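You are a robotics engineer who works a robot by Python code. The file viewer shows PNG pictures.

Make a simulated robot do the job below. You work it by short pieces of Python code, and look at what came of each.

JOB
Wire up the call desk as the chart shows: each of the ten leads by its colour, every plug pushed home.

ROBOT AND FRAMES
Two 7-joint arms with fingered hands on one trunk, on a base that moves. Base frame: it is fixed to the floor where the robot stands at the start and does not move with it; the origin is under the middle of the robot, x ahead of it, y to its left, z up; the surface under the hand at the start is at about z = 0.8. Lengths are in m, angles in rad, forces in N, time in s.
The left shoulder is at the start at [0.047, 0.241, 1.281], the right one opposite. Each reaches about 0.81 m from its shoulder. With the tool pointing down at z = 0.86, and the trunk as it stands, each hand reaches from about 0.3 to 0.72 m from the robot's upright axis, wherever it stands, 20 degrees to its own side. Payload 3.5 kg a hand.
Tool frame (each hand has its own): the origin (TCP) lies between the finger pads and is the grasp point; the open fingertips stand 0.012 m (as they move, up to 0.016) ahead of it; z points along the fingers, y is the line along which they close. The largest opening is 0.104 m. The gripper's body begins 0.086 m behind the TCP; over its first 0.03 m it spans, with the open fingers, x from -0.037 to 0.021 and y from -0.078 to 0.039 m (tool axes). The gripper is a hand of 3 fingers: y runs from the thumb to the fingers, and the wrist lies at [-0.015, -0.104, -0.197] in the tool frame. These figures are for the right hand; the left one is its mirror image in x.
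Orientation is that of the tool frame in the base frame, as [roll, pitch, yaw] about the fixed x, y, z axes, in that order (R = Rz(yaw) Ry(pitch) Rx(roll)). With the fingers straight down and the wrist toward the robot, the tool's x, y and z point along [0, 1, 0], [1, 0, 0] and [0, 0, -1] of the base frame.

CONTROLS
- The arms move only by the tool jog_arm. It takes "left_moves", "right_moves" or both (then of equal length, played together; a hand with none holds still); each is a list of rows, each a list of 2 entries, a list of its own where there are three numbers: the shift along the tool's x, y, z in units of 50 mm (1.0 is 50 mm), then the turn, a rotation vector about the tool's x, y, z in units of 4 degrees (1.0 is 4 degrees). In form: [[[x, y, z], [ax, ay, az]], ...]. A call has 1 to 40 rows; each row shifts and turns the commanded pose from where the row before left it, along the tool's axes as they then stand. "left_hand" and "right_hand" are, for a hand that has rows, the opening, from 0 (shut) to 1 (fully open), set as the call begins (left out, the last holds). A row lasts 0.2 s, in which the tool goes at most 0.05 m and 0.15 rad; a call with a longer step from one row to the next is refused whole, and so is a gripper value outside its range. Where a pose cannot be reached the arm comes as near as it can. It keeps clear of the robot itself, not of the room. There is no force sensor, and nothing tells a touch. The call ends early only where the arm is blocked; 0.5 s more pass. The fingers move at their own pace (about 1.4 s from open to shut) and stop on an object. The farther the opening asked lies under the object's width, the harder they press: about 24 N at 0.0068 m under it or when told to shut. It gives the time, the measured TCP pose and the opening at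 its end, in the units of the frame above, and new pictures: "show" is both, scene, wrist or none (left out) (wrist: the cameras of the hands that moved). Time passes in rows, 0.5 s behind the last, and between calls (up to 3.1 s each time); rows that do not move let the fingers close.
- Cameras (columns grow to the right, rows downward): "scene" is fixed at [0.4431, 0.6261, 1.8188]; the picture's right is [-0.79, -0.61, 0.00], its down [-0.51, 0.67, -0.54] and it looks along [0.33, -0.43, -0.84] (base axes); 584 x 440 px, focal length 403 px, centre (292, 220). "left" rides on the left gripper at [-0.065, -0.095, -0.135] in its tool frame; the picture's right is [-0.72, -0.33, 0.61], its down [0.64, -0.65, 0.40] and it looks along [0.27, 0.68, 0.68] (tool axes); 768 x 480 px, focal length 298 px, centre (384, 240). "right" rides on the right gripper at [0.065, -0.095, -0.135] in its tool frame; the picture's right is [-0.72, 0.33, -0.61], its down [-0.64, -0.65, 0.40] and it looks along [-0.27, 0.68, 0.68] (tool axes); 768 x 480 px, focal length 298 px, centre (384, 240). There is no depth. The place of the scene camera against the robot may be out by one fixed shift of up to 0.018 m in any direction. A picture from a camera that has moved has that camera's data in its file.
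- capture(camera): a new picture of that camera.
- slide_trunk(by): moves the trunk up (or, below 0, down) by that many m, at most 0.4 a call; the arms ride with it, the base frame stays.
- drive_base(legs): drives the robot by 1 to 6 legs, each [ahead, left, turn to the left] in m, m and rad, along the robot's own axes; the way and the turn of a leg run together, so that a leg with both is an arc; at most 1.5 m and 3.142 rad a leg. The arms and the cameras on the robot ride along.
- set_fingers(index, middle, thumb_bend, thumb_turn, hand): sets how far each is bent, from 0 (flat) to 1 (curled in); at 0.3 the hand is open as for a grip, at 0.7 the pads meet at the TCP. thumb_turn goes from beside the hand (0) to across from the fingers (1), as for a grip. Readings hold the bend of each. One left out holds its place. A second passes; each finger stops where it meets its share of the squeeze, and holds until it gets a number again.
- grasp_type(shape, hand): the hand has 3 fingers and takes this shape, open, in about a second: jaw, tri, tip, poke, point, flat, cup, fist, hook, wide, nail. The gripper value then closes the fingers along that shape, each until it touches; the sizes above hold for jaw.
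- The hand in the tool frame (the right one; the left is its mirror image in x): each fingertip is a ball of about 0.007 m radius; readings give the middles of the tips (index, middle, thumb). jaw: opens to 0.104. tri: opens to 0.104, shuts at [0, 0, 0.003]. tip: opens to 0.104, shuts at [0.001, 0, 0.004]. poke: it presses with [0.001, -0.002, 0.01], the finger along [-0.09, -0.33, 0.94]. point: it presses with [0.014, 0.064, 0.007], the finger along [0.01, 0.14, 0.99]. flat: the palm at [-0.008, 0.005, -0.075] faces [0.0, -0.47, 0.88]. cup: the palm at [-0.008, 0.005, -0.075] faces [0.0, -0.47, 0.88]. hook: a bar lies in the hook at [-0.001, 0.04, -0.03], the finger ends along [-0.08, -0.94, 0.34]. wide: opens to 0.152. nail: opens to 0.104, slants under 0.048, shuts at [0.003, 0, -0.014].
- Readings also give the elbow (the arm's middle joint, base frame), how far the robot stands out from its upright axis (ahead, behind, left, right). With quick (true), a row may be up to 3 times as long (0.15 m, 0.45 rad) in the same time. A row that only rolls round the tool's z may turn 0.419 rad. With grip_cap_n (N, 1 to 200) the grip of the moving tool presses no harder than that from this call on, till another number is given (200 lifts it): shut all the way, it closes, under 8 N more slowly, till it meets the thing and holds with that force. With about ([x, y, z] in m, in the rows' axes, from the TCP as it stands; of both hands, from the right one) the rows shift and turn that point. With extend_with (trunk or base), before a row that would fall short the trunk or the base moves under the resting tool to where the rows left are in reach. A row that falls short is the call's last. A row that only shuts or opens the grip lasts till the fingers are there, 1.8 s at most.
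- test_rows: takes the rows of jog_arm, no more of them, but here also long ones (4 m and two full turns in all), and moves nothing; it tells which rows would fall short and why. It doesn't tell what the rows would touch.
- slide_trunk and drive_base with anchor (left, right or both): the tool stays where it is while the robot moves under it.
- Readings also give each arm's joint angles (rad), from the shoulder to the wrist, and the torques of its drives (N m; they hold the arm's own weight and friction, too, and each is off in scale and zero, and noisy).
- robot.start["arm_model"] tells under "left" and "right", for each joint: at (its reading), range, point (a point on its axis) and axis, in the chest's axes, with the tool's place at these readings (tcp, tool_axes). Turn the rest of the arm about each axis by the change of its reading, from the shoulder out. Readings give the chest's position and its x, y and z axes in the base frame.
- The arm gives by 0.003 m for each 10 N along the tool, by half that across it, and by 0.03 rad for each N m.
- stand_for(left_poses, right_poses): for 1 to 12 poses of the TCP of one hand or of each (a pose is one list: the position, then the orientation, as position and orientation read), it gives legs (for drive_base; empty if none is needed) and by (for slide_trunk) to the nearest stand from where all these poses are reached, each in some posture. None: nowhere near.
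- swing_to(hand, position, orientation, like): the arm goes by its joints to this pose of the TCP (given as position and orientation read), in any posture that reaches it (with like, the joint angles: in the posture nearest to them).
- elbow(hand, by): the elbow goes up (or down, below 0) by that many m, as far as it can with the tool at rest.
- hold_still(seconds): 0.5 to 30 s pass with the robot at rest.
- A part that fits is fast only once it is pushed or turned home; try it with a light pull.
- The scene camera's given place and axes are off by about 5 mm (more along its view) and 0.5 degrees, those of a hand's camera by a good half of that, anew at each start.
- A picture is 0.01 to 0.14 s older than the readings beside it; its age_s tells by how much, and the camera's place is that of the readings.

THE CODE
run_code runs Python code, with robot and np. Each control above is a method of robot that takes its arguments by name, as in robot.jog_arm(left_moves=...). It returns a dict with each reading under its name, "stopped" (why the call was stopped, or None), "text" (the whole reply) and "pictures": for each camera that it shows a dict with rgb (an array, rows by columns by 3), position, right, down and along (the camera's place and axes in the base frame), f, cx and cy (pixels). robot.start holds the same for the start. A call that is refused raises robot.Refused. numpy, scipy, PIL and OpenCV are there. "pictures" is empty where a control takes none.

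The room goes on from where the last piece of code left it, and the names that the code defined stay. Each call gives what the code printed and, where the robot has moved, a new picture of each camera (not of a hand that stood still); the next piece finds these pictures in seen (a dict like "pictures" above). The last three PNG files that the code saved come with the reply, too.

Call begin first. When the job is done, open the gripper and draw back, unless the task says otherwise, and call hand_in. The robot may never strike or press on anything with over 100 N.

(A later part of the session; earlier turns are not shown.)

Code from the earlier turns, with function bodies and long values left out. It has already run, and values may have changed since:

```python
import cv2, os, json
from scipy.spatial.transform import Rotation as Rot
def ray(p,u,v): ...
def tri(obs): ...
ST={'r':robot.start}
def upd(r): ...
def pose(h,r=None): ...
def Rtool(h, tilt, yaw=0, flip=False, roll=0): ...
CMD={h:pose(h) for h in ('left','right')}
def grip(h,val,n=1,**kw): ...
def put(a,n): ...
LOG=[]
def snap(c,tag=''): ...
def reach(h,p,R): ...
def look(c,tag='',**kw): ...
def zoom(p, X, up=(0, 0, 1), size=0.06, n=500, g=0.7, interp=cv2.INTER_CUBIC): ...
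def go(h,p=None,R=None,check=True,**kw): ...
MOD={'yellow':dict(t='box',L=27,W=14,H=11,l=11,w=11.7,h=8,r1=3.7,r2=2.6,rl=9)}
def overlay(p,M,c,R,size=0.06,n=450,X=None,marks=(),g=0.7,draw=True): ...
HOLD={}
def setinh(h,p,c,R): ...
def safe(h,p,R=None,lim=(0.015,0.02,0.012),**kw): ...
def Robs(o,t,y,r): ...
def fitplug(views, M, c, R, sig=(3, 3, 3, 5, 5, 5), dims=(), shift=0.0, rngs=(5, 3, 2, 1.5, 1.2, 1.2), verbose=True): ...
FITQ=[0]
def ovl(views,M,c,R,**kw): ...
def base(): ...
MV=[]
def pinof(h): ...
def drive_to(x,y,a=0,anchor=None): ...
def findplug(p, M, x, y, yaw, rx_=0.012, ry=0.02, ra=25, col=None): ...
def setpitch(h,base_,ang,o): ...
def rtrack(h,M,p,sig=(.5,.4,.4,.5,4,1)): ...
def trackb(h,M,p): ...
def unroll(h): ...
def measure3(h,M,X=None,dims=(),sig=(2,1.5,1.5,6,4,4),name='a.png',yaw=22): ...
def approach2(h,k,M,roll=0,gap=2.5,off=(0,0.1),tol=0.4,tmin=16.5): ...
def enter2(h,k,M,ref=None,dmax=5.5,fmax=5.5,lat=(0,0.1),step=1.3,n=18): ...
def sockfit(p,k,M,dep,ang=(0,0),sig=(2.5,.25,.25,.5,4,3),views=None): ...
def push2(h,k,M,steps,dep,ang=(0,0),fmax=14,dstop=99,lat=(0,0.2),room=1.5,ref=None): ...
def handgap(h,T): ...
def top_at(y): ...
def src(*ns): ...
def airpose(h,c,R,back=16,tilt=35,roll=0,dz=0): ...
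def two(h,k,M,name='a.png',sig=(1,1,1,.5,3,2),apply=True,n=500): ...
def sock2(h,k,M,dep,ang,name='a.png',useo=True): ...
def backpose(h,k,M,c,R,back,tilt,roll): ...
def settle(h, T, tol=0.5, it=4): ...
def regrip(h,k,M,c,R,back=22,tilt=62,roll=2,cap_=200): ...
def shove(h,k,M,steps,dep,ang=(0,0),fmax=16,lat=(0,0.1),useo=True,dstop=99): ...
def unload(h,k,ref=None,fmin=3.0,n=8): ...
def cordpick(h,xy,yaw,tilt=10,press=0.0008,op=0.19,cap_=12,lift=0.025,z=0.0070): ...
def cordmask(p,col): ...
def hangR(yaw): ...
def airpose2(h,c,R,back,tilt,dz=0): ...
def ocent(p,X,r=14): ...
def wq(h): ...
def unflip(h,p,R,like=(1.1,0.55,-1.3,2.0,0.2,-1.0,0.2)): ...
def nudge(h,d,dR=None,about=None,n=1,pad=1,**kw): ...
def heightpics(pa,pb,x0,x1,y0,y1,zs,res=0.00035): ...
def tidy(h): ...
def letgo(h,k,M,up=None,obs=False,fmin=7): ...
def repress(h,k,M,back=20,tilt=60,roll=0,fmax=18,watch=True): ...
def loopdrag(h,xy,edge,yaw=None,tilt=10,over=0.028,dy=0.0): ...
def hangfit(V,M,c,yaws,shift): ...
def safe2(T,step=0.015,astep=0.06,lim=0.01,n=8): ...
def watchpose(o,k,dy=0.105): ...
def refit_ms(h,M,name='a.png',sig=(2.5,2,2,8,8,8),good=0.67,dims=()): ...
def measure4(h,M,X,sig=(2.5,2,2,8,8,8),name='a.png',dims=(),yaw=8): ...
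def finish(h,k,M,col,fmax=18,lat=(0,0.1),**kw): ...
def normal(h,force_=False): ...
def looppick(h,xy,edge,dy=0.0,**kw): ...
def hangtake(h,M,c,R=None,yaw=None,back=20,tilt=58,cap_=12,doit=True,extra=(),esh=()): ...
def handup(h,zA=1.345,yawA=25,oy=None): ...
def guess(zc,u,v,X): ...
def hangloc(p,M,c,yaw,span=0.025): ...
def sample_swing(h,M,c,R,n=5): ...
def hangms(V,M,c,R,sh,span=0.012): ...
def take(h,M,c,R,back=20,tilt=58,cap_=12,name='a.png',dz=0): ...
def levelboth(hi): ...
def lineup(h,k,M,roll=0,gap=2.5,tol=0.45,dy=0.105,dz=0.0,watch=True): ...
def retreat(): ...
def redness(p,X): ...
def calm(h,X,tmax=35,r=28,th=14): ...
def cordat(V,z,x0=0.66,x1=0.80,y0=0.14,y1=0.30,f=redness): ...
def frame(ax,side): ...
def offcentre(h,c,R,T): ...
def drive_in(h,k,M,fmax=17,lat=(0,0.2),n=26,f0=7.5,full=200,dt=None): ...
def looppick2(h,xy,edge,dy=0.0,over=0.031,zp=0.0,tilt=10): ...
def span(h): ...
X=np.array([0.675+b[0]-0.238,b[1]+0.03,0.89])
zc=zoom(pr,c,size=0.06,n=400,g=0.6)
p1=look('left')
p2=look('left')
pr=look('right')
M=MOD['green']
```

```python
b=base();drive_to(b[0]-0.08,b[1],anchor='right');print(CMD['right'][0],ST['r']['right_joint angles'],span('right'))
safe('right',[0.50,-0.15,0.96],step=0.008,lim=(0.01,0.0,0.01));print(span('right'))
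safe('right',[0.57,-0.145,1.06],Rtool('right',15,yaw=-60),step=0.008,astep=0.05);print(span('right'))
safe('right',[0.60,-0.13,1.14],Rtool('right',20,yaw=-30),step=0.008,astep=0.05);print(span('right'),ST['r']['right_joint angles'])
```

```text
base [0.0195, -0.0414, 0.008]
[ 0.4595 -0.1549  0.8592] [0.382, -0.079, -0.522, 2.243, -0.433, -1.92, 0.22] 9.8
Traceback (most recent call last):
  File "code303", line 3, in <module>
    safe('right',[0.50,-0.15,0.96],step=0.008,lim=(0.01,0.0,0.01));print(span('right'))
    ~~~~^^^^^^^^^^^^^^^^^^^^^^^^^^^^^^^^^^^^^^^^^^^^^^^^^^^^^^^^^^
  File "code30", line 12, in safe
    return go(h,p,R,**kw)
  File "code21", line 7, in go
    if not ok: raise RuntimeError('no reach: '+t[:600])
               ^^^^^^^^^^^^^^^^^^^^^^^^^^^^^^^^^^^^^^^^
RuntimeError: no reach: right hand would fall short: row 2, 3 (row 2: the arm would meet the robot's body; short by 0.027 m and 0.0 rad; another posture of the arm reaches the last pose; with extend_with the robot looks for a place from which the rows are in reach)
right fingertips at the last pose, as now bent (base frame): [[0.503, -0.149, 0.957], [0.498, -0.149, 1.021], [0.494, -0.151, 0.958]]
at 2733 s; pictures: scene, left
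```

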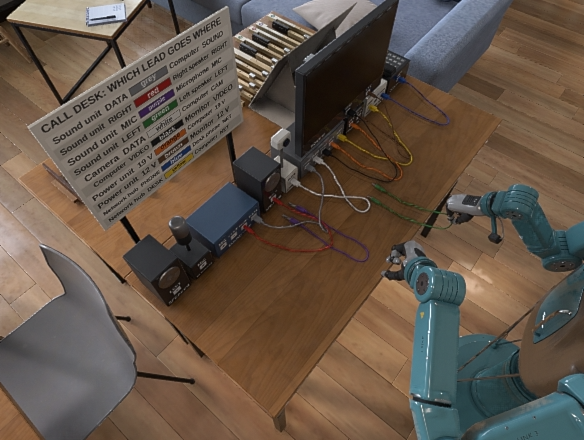

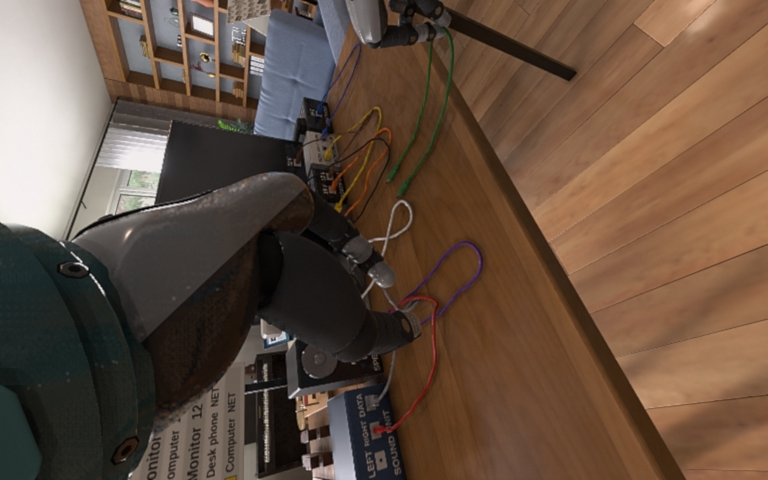

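```python
r=upd(robot.elbow(hand='right',by=0.2));print(r['right_elbow'],r['right_joint angles'],pose('right')[0],span('right'))
print(reach('right',np.array([0.50,-0.15,0.96]),CMD['right'][1]))
```

```text
[0.2203, -0.2878, 0.8686] [0.485, 0.082, -0.632, 2.244, -0.278, -1.991, 0.426] [ 0.4594 -0.1553  0.8587] 9.8
(False, "right hand would fall short: row 2, 3 (row 2: the arm would meet the robot's body; short by 0.027 m and 0.0 rad; another posture of the arm reaches the last pose; with extend_with the robot looks for a place from which the rows are in reach)\nright fingertips at the last pose, as now bent (base frame): [[0.503, -0.149, 0.957], [0.498, -0.149, 1.021], [0.494, -0.151, 0.958]]")
at 2734 s; pictures: scene
```

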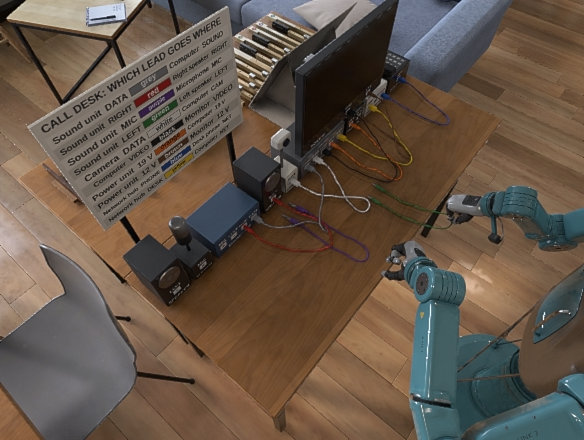

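```python
Ry_=lambda a:Rot.from_euler('y',a,degrees=True).as_matrix()
R0=CMD['right'][1]
for a,P in((-25,[0.49,-0.155,0.88]),(-30,[0.50,-0.155,0.90]),(-20,[0.48,-0.155,0.87])):
    ok,t=reach('right',np.array(P),Ry_(a)@R0);print(a,ok,'' if ok else t[:150])
    if ok:
        go('right',P,Ry_(a)@R0,step=0.006,astep=0.04,pad=1);break
r=upd(robot.elbow(hand='right',by=0.2));print(r['right_elbow'],r['right_joint angles'],pose('right')[0],span('right'))
for P,R_ in(([0.52,-0.15,0.97],CMD['right'][1]),([0.52,-0.15,0.97],Rtool('right',20,yaw=-60)),([0.57,-0.145,1.06],Rtool('right',20,yaw=-50))):print(reach('right',np.array(P),R_)[0])
```

```text
-25 True 
[0.3677, -0.4088, 1.0606] [1.461, 0.531, -1.838, 2.316, 0.096, -1.89, 1.723] [ 0.4905 -0.1539  0.8813] 9.0
True
True
True
at 2739 s; pictures: scene, right
```

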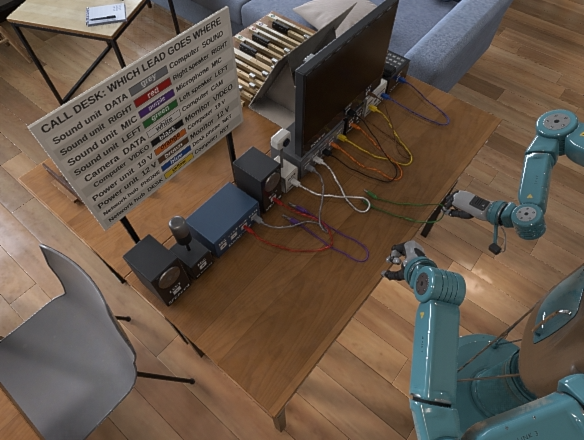

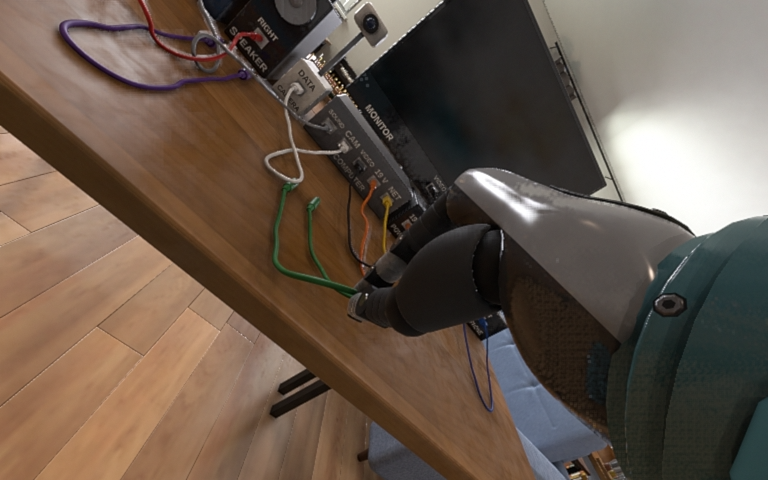

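```python
safe('left',[0.56,0.0,0.90],Robs('left',30,10,0),pad=1);p1=look('left');pr=look('right')
put(np.hstack([zoom(p1,CMD['right'][0],size=0.1,n=500,g=0.6)['rgb'],zoom(pr,CMD['right'][0],size=0.1,n=500,g=0.6)['rgb']]),'a.png');print(wq('right'))
```

```text
(0.0, [0.003, 0.0036, 0.004], [0.0002, -0.0054, 0.003])
at 2744 s; pictures: scene, left, a.png
```

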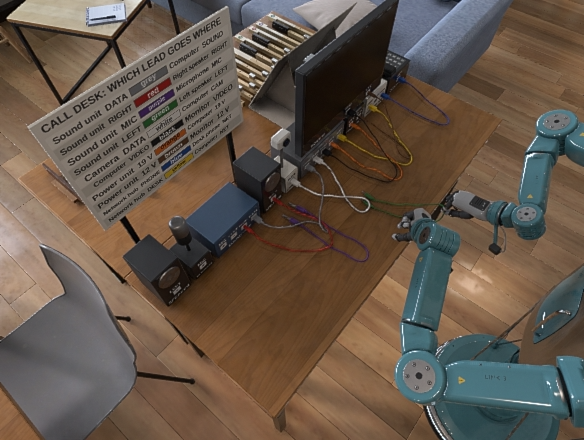

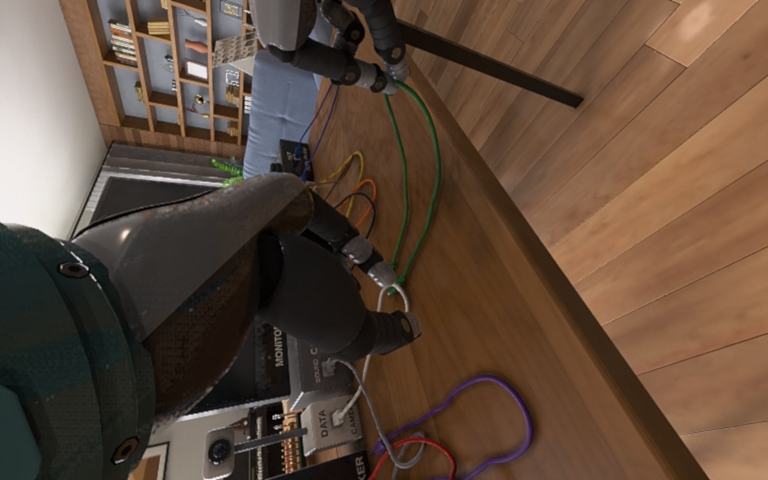

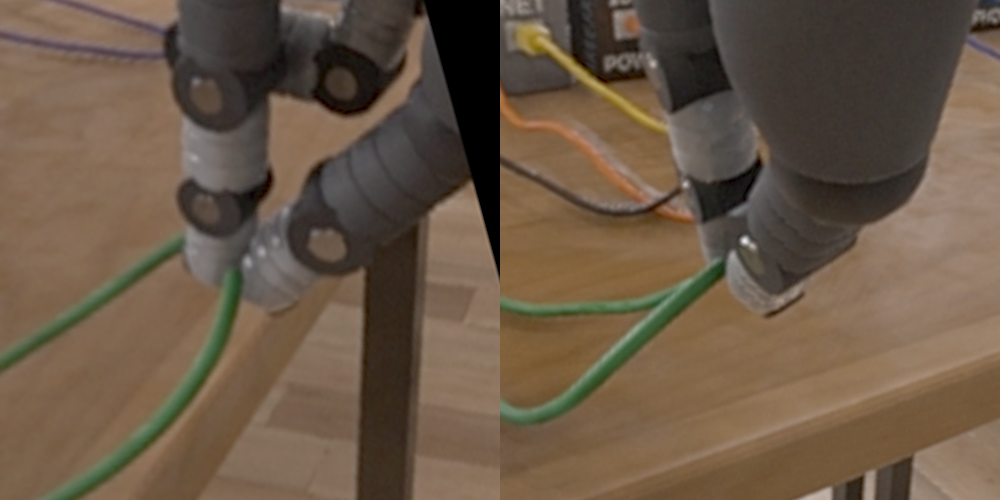

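```python
safe('left',[0.60,0.04,0.92],Robs('left',30,10,0),pad=1);Q=[]
safe('right',[0.50,-0.16,0.97],Rtool('right',20,yaw=-65),step=0.007,astep=0.04,pad=1);print(span('right'));Q.append(look('left'))
safe('right',[0.56,-0.155,1.06],Rtool('right',20,yaw=-50),step=0.007,astep=0.04,pad=1);print(span('right'));Q.append(look('left'))
safe('right',[0.60,-0.145,1.14],Rtool('right',20,yaw=-30),step=0.007,astep=0.04,pad=1);print(span('right'),ST['r']['right_joint angles']);Q.append(look('left'))
put(np.hstack([zoom(p,[0.63,-0.14,0.86],size=0.25,n=450,g=0.6)['rgb'] for p in Q]),'a.png')
```

```text
9.0
9.0
9.0 [2.014, 0.588, -1.332, 1.602, 1.504, -1.295, -0.091]
at 2756 s; pictures: scene, right, left, a.png
```

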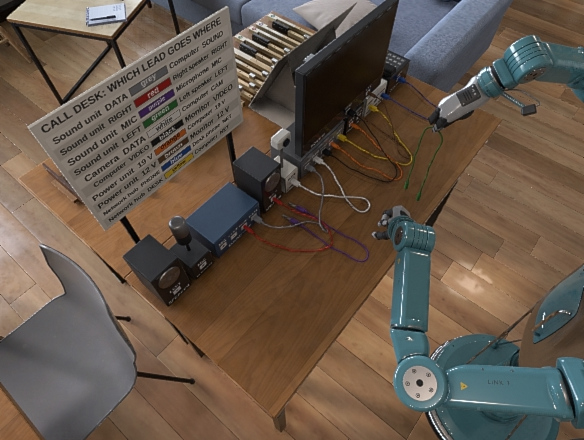

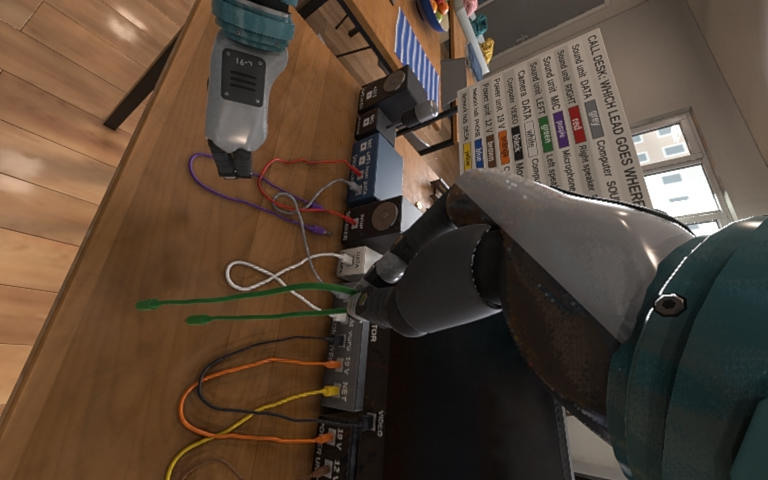

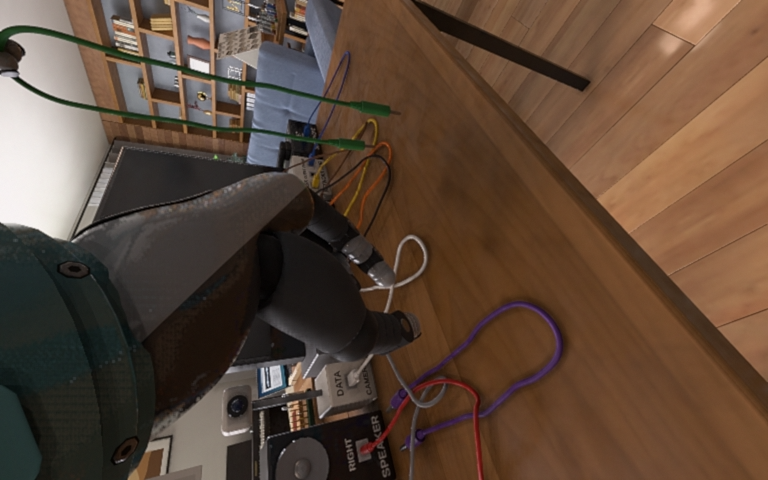

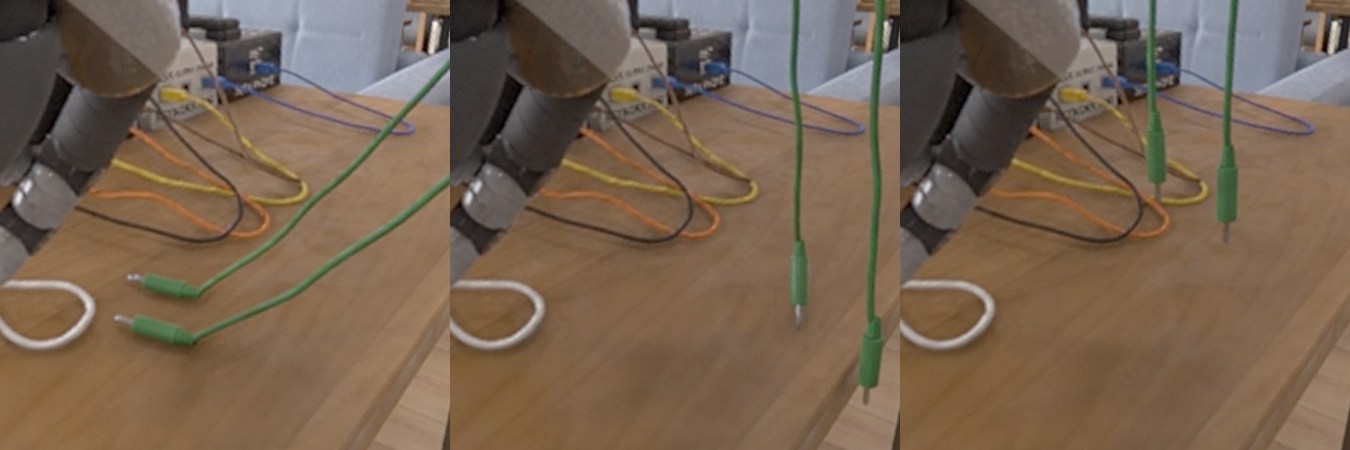

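```python
safe('left',[0.52,0.15,0.98],Robs('left',30,15,0))
safe('right',[0.60,-0.11,1.18],Rtool('right',25,yaw=-10),step=0.008,astep=0.05,pad=1)
b=base();drive_to(0.15,b[1],anchor='right');print(span('right'),ST['r']['right_joint angles'])
safe('right',[0.61,-0.08,1.18],Rtool('right',25,yaw=5),step=0.008,astep=0.05,pad=1);print(span('right'))
drive_to(0.20,0.15);drive_to(0.24,0.29);print(base(),CMD['left'][0],CMD['right'][0])
safe('left',[0.745,CMD['right'][0][1]+0.17,0.95],Robs('left',30,15,0),pad=2)
X=CMD['right'][0]+[0,0,-0.28];calm('left',X,tmax=30,r=40);pr=look('left');zc=zoom(pr,X,size=0.16,n=640,g=0.55);put(zc['rgb'],'a.png');print(pr['nk'],span('right'))
```

```text
base [0.1505, -0.0438, -0.006]
10.0 [2.066, 0.661, -1.164, 1.986, 1.677, -1.342, -0.098]
10.0
base [0.1994, 0.1579, 0.003]
base [0.2382, 0.2892, 0.0]
[0.2382 0.2892 0.    ] [0.7412 0.4769 0.9772] [0.7006 0.2491 1.1805]
  t 2 change 49.1
  t 11 change 5.7
18 10.0
at 2782 s; pictures: scene, right, left, a.png
```

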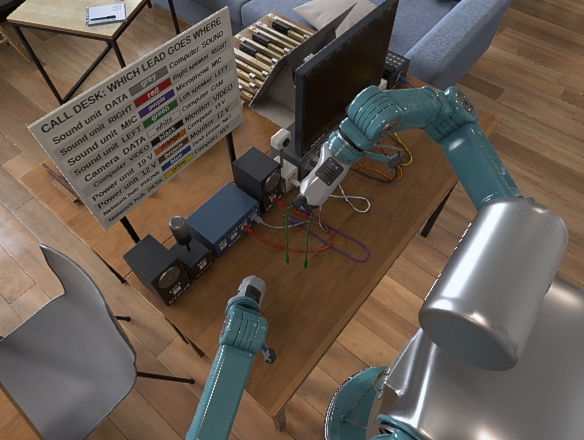

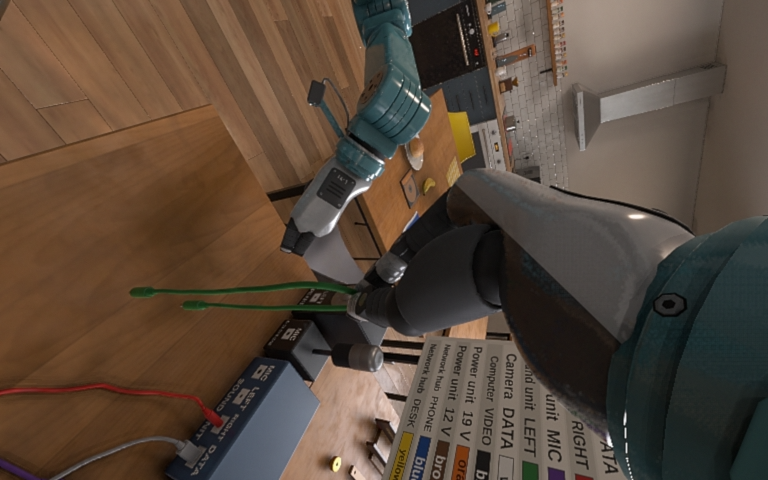

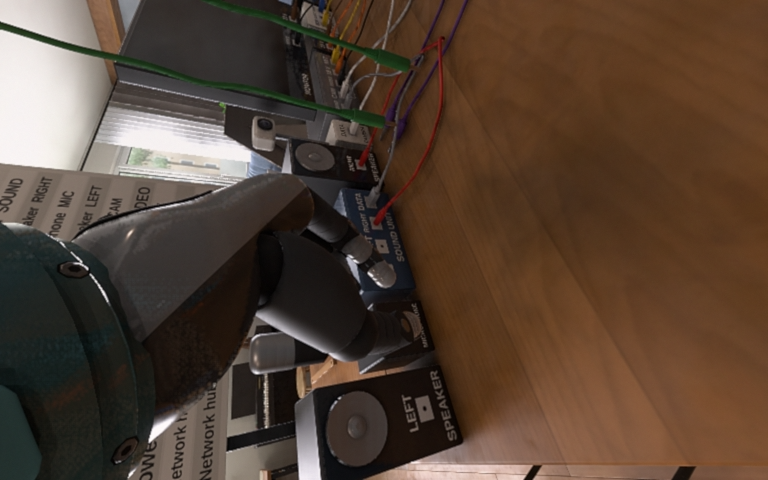

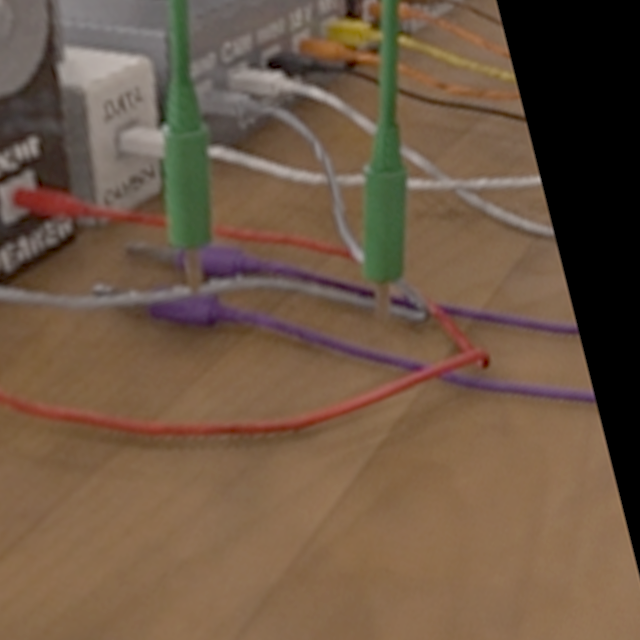

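```python
ps=snap('scene')
cand=[p for p in LOG if p['cam']=='right' and 1774<p['r']['clock']<1777];print(len(cand),[p['r']['clock'] for p in cand])
pc=cand[-1]
put(np.hstack([cv2.resize(ps['rgb'][220:440,0:220],(660,660),interpolation=cv2.INTER_CUBIC),cv2.resize(pc['rgb'][40:370,0:330],(660,660),interpolation=cv2.INTER_CUBIC)]),'a.png')
```

```text
2 [1775.1, 1776.6]
at 2782 s; pictures: a.png
```

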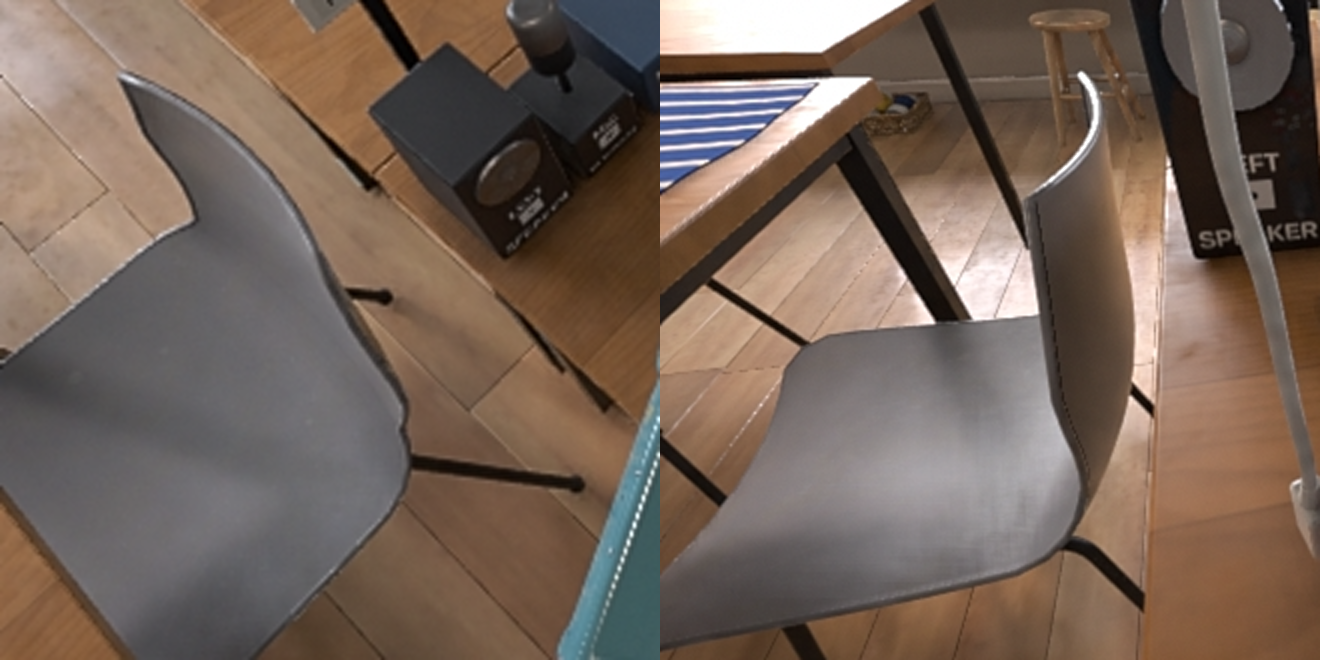

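```python
S_=lambda u,v:(ps,u/3,220+v/3);W_=lambda u,v:(pc,(u-660)/2,40+v/2)
print(tri([S_(121,72),W_(1080,72)]),tri([S_(335,295),W_(1030,200)]),tri([S_(400,420),W_(1030,200)]))
for uv in((580,484),(388,297)):
    o_,d=ray(*S_(*uv));print('foot',o_+d*(0-o_[2])/d[2])
```

```text
(array([1.3614, 0.6189, 0.8059]), [0.0012790050689758762, 0.0012790050689759417]) (array([1.0271, 0.6278, 0.8057]), [0.007051836825872744, 0.0070518368258727605]) (array([0.8928, 0.6266, 0.8529]), [0.04344122358931594, 0.043441223589316014])
foot [0.9889 0.6064 0.    ]
foot [1.4184 0.5929 0.    ]
at 2782 s; pictures: none, as the robot has not moved
```

```python
c0=guess(zc,383,278,X);print(c0)
c,R=hangloc(pr,M,c0,[85]);put(ovl([pr],M,c,R,n=400,g=0.6),'c.png')
c,R=hangtake('left',M,c,R,back=20,tilt=60,cap_=12,doit=True,extra=[pr],esh=[0.8]);print(span('left'))
```

```text
[0.6862 0.2437 0.9126]
hang at [0.6883 0.2381 0.9107] yaw 85 q 0.74
fit c [0.6881 0.2386 0.9108] rpy [ 30.7  88.8 115.7] n 140 q 0.75 sd [0.9 0.8 1.7 0.  2.4 1.2] {} sh [0.]
fit c [0.6883 0.2418 0.9122] rpy [ 30.   89.4 115. ] n 251 q 0.78 sd [0.8 0.4 0.3 0.  0.5 0.4] {} sh [0.  1.3]
fit c [0.6883 0.2429 0.9136] rpy [-26.6  89.9  58.4] n 371 q 0.73 sd [0.6 0.4 0.2 0.  0.3 0.3] {} sh [0.  0.8 1.8]
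nk 0 2 q [0.93, 0.382, -0.949, 2.197, 0.515, -1.503, 1.354]
recheck [ 0.05 -0.28 -1.6 ] q 0.55
err [ 1.34 -1.36 -0.27] 0
w 0.0065 [-0.0004, 0.0095, 0.0042] [-0.0006, -0.0106, 0.0033]
20.1
at 2793 s; pictures: scene, left, c.png, b.png, a.png
```

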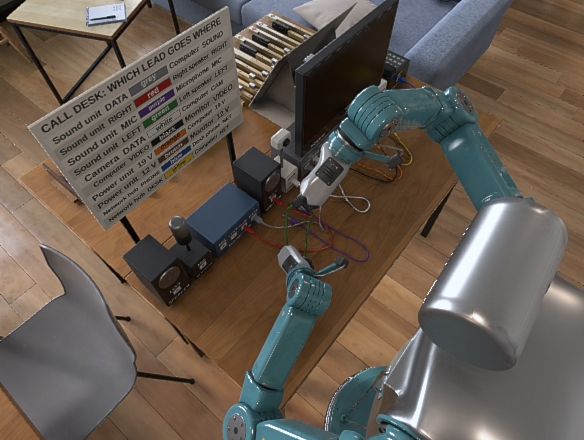

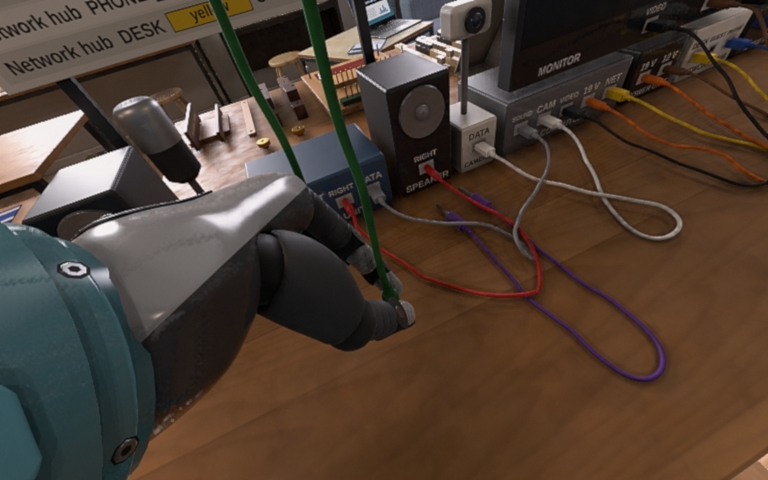

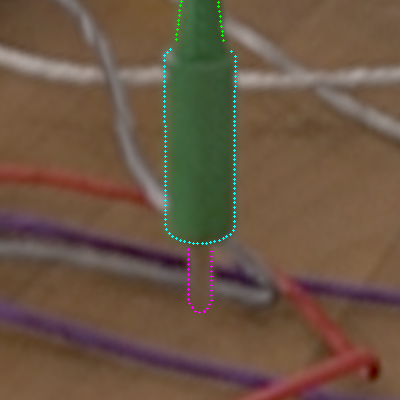

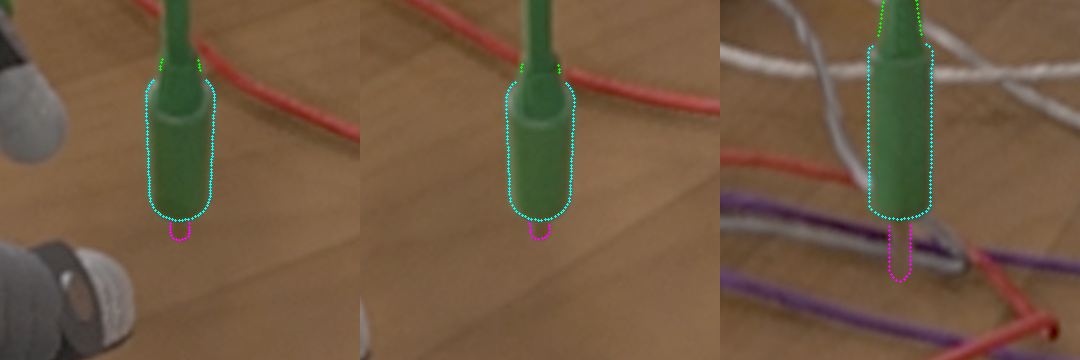

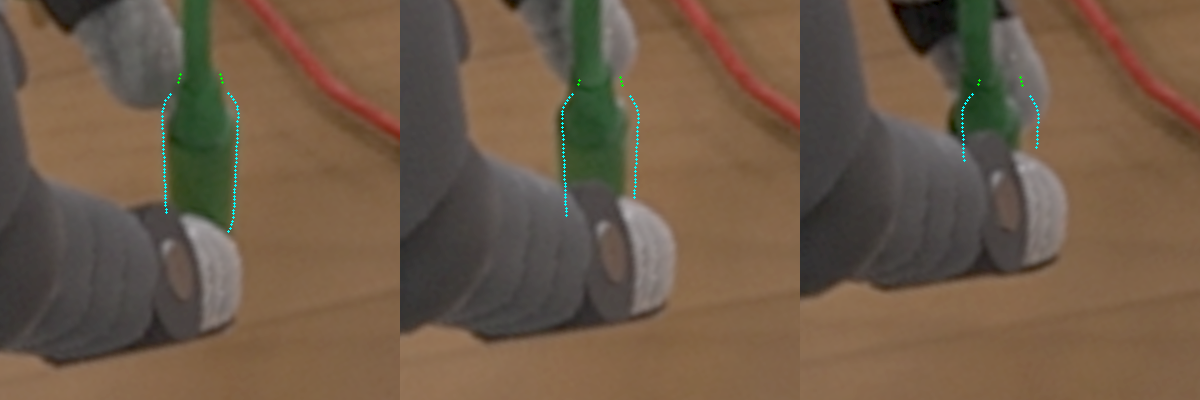

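```python
def palmoff(h,M,c,R,p):
    rs=4 if M['t']=='box' else .5;best=None
    for dz in(0,0.002,-0.002):
        m,c1,R1=fitplug([p],M,c+R[:,2]*dz,R,sig=(1.0,1.0,2.5,rs,1.0,1.0),rngs=(3,2,1.5,1.2),verbose=False)
        if best is None or FITQ[0]>best[0]:best=(FITQ[0],c1,R1)
    q,c1,R1=best;P=p['tool'][0]+p['tool'][1]@pinof(h);a=(c1-P)@R1[:,0]
    return float((c1-R1[:,0]*a-P)@R1[:,2]*1e3),q,c1,R1
def recentre(h,M,c,R,want=-0.2,cap_=12,reopen=True,name='a.png'):
    if reopen:grip(h,(M['W']+11)/104,n=4);upd(robot.hold_still(seconds=4))
    for i in range(4):
        E=[]
        for j in range(3):
            p=look(h);e,q,c1,R1=palmoff(h,M,c,R,p);E.append(e)
            if j<2:upd(robot.hold_still(seconds=0.5))
        print('  toward palm',np.round(E,2),'q %.2f'%q);e=np.mean(E)-want;c=c1
        if abs(e)<0.45 or q<0.4:break
        nudge(h,R[:,2]*e*0.85e-3,pad=2)
    r=grip(h,0,n=6,grip_cap_n=cap_);p1=look(h);setinh(h,p1,c,R);HOLD[h]=M
    e,q,c1,R1=palmoff(h,M,c,R,p1);print('closed: toward palm %.2f q %.2f'%(e,q),span(h),wq(h))
    put(np.hstack([overlay(p,M,c,R,n=400,g=0.6),overlay(p1,M,c1,R1,n=400,g=0.6)]),name);return c,R
p=look('left');print(palmoff('left',M,c,R,p)[:2])
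c,R=recentre('left',M,c,R)
```

```text
(1.575094373920613, np.float64(0.5450378756369081))
  toward palm [1.12 1.01 1.13] q 0.60
  toward palm [-0.32 -0.31 -0.25] q 0.54
closed: toward palm -0.48 q 0.61 18.9 (0.0045, [-0.0006, 0.0072, 0.004], [-0.0001, -0.0117, 0.0032])
at 2804 s; pictures: scene, a.png
```

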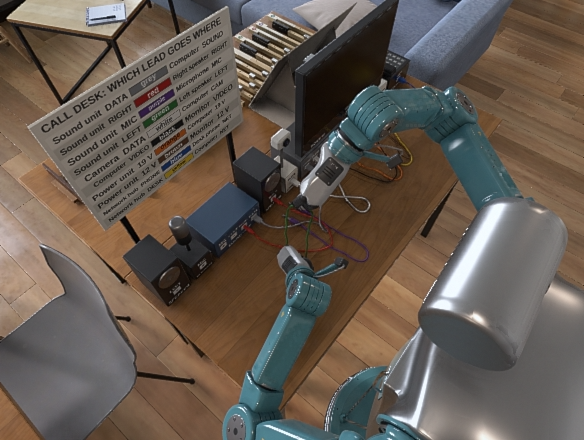

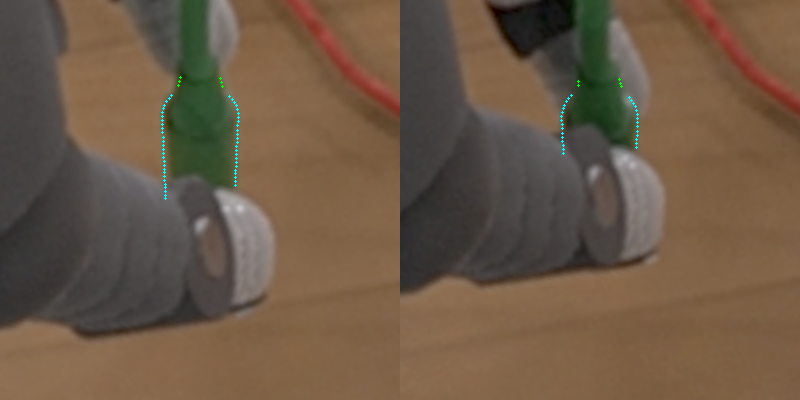

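```python
pr,zc=handup('left',zA=1.35,yawA=25)
```

```text
(0.0053, [-0.0017, 0.0069, 0.0043], [-0.004, -0.0126, 0.0023])
  t 2 change 5.7
  t 10 change 9.7
(0.0048, [-0.0022, 0.0084, 0.0041], [-0.0007, -0.0118, 0.0029]) [1.379, 1.052, -1.339, 2.278, 0.904, -0.883, -0.206] 11
at 2833 s; pictures: scene, right, left, a.png
```

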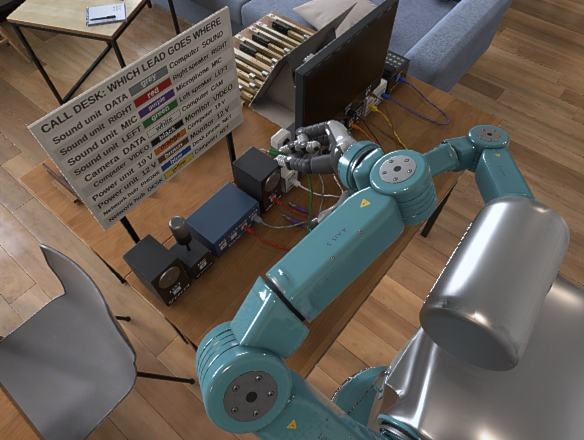

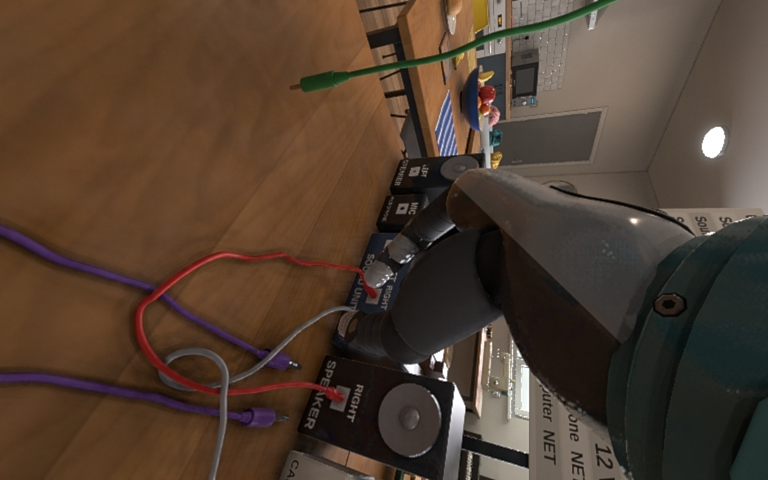

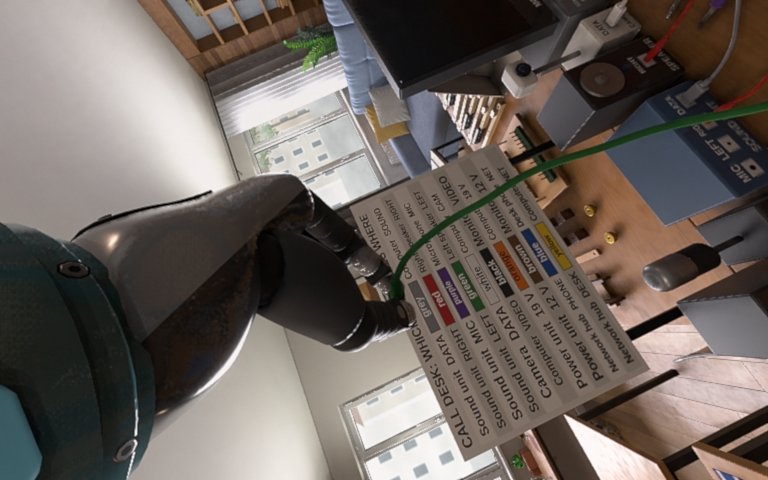

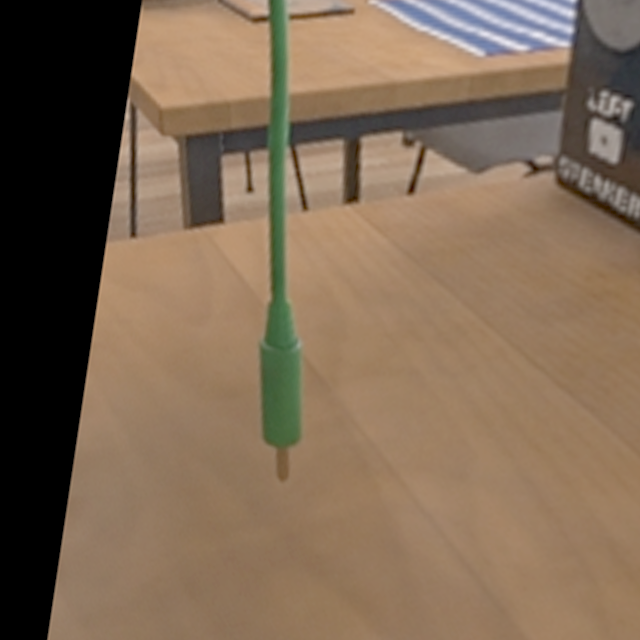

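```python
def take2(h,M,c,R,back=20,tilt=60,cap_=12,want=-0.2):
    T=airpose2(h,c,R,back,tilt)
    go(h,T[0]+R[:,2]*0.005,T[1],step=0.005,pad=2)
    go(h,*T,step=0.002,pad=1);p0,e=settle(h,T,tol=0.35)
    return recentre(h,M,c,R,want=want,cap_=cap_,reopen=False)
b=base();X=np.array([0.675+b[0]-0.238,b[1]-0.02,0.89])
c,R=hangloc(pr,M,guess(zc,282,441,X),[-85],span=0.033)
c,R=hangtake('right',M,c,R,back=20,tilt=60,cap_=12,doit=False,extra=[pr],esh=[0.8])
if FITQ[0]>0.55:c,R=take2('right',M,c,R)
```

```text
hang at [0.6637 0.2675 0.8591] yaw -85 q 0.82
fit c [0.6637 0.2675 0.8591] rpy [ -72.3   89.6 -157.3] n 140 q 0.82 sd [1.1 0.7 1.4 0.  1.3 0.7] {} sh [0.]
fit c [0.6636 0.2632 0.8604] rpy [160.8  89.   75.8] n 254 q 0.78 sd [0.9 0.5 0.3 0.  0.4 0.4] {} sh [0.  1.8]
fit c [0.6636 0.263  0.861 ] rpy [155.1  88.7  70.1] n 378 q 0.77 sd [0.7 0.4 0.2 0.  0.3 0.3] {} sh [0.  0.3 1.8]
nk 6 15 q [0.876, 0.768, -1.1, 2.327, 0.492, -1.169, 1.477]
NOT TAKEN
  toward palm [0.91 1.09 1.05] q 0.71
  toward palm [-0.62 -0.59 -0.54] q 0.76
closed: toward palm -1.26 q 0.68 19.7 (0.0071, [0.0033, 0.0074, 0.0039], [-0.0004, -0.0123, 0.0021])
at 2847 s; pictures: scene, right, b.png, a.png
```

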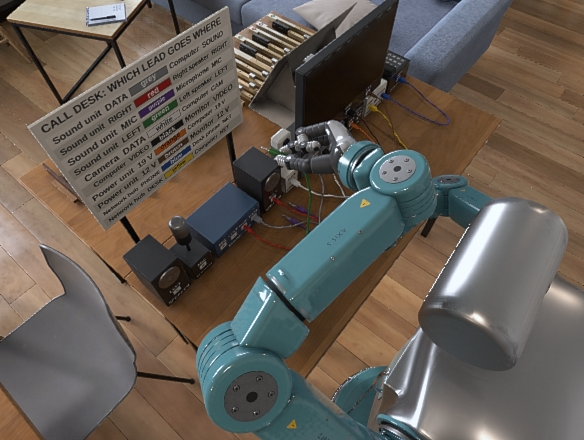

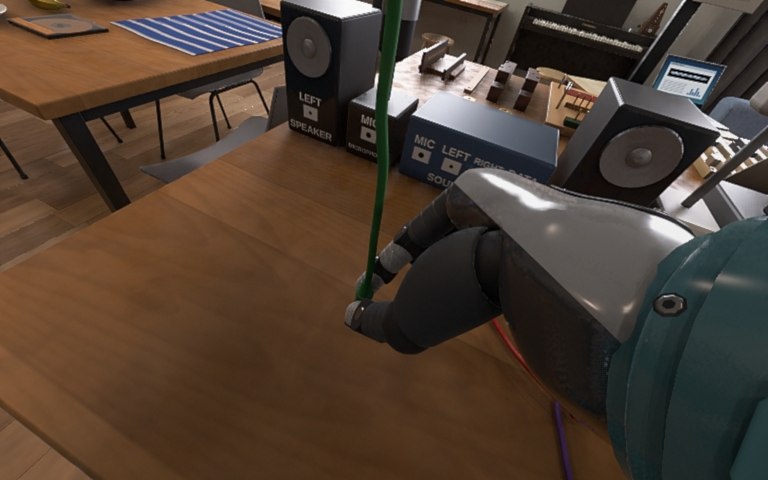

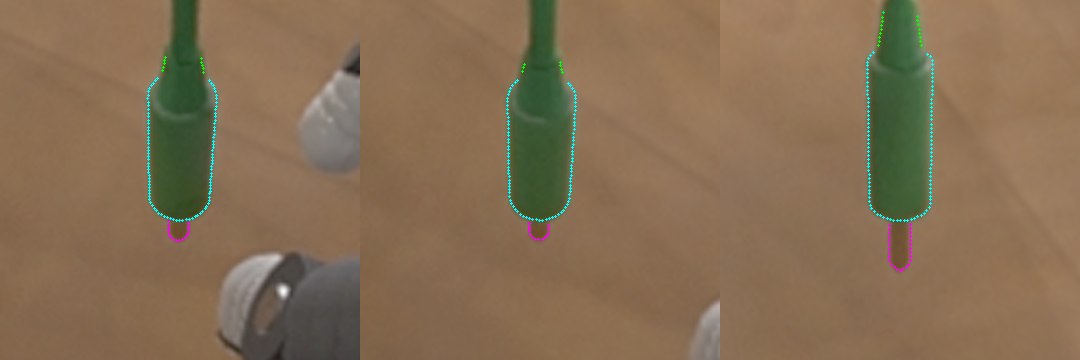

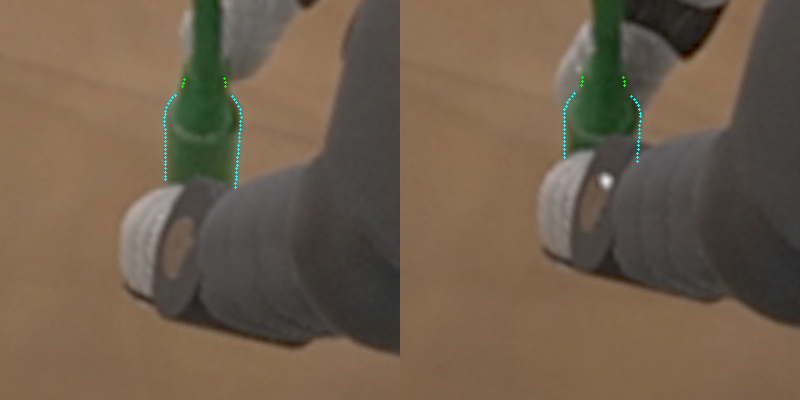

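```python
levelboth('left')
drive_to(0.24,0.41)
r=measure4('left',M,[0.755,0.45,0.93]);print(offcentre('left',r[1],r[2],MV[0]['tool']),wq('right'))
```

```text
(0.0043, [-0.0028, 0.0075, 0.0038], [-0.0027, -0.0117, 0.0031]) (0.007, [0.0025, 0.0077, 0.0046], [0.0011, -0.0121, 0.0035]) [1.527, 1.15, -1.354, 2.461, 0.695, -0.75, -0.304] [1.47, 0.93, -1.421, 2.429, 0.45, -0.895, -0.138]
base [0.244, 0.4069, 0.001]
nk [24, 27, 18]
starts 0.6 s
fit c [0.7521 0.4539 0.9332] rpy [-0.2 -7.4 -5.1] n 542 q 0.78 sd [0.3 0.3 0.2 0.  0.3 0.3] {} sh [0.  0.2 0.6]
in hand (roll,pitch,yaw vs tilt 35): [ 1.2 17.9  3.1] [10.5 -3.1 20.1]
(0.0058, [-0.001, 0.0074, 0.0038], [-0.0013, -0.0119, 0.0029]) tilt 53.0 back 20.4
[(20.5, -0.6), (20.4, -0.9)] (0.0058, [0.0025, 0.0084, 0.0033], [-0.0005, -0.0116, 0.0022])
at 2870 s; pictures: scene, right, left, a.png
```

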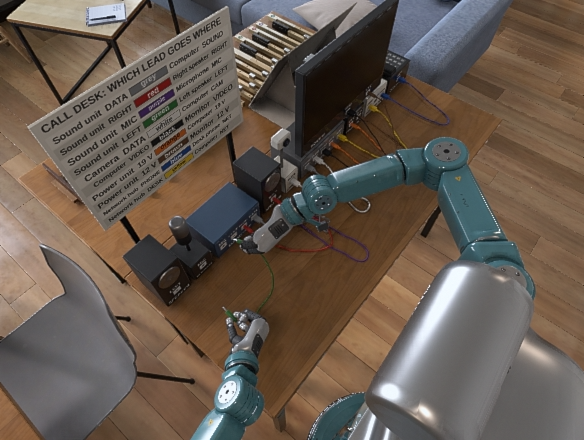

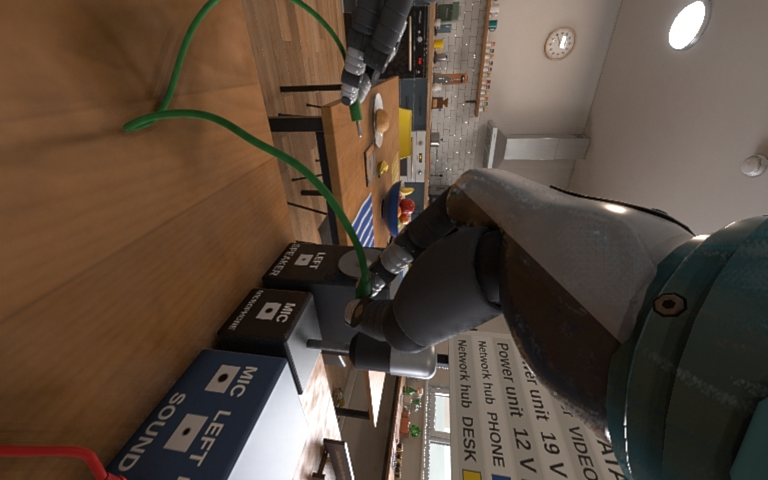

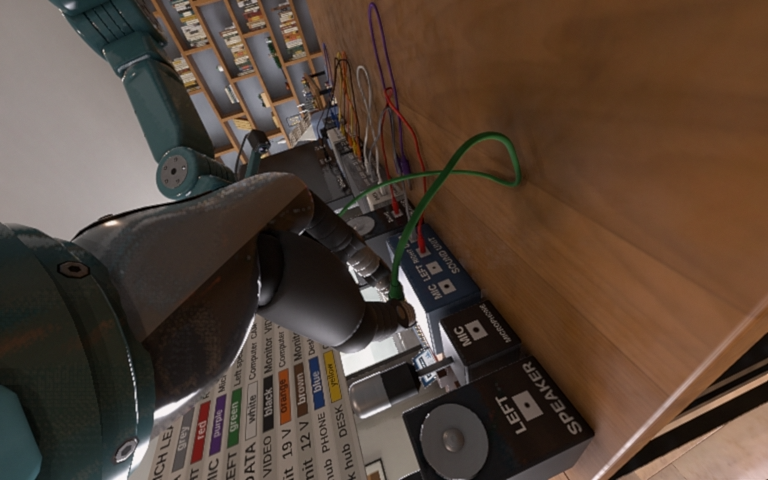

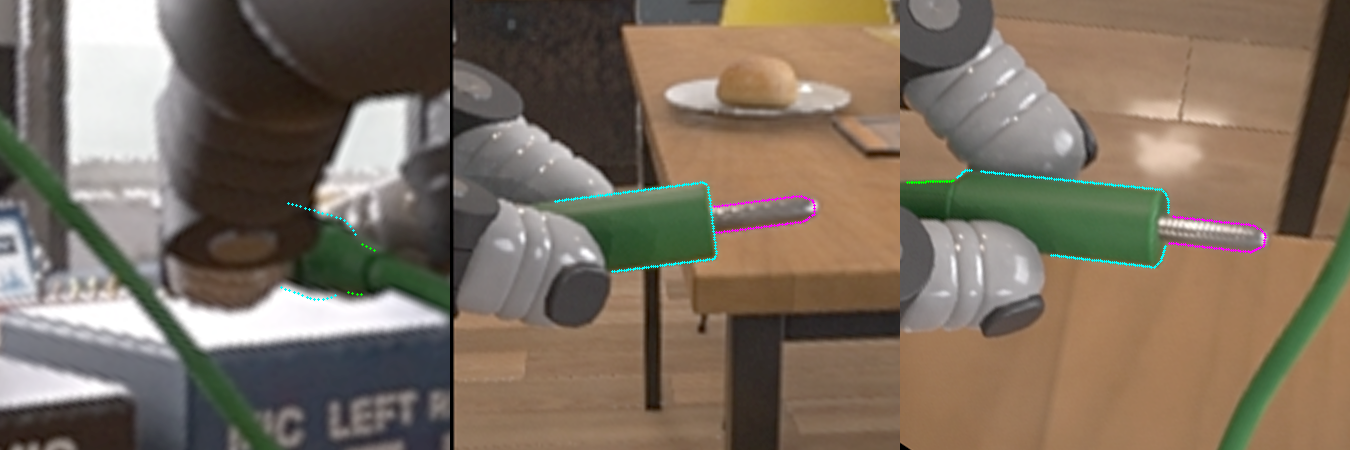

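```python
res=lineup('left','spkL',M,dy=0.095);print(wq('left'),wq('right'))
```

```text
at home: neighbours {} face 12.4 desk 32.4
q [1.435, 0.581, -1.7, 1.503, 0.73, -0.237, -0.492] slip [1.79 0.66]
  servo [-2.47 -0.93 -0.15] [ 0.1 -0.1] 21 sd 0.31 
  servo [-3.05  0.88 -0.18] [ 0.1 -0.1] 19 sd 0.30 
  servo [-2.96 -0.41 -0.17] [-0. -0.] 20 sd 0.30 
two: tip [-2.26 -0.55  0.32] [ 0.5 -0.7] q 0.51 was [-2.97 -0.41 -0.16] w 0.0058
(0.0058, [-0.001, 0.0074, 0.0038], [-0.0013, -0.0119, 0.0029]) (0.006, [0.0025, 0.0084, 0.0033], [0.001, -0.0113, 0.0016])
at 2877 s; pictures: scene, right, left, b.png
```

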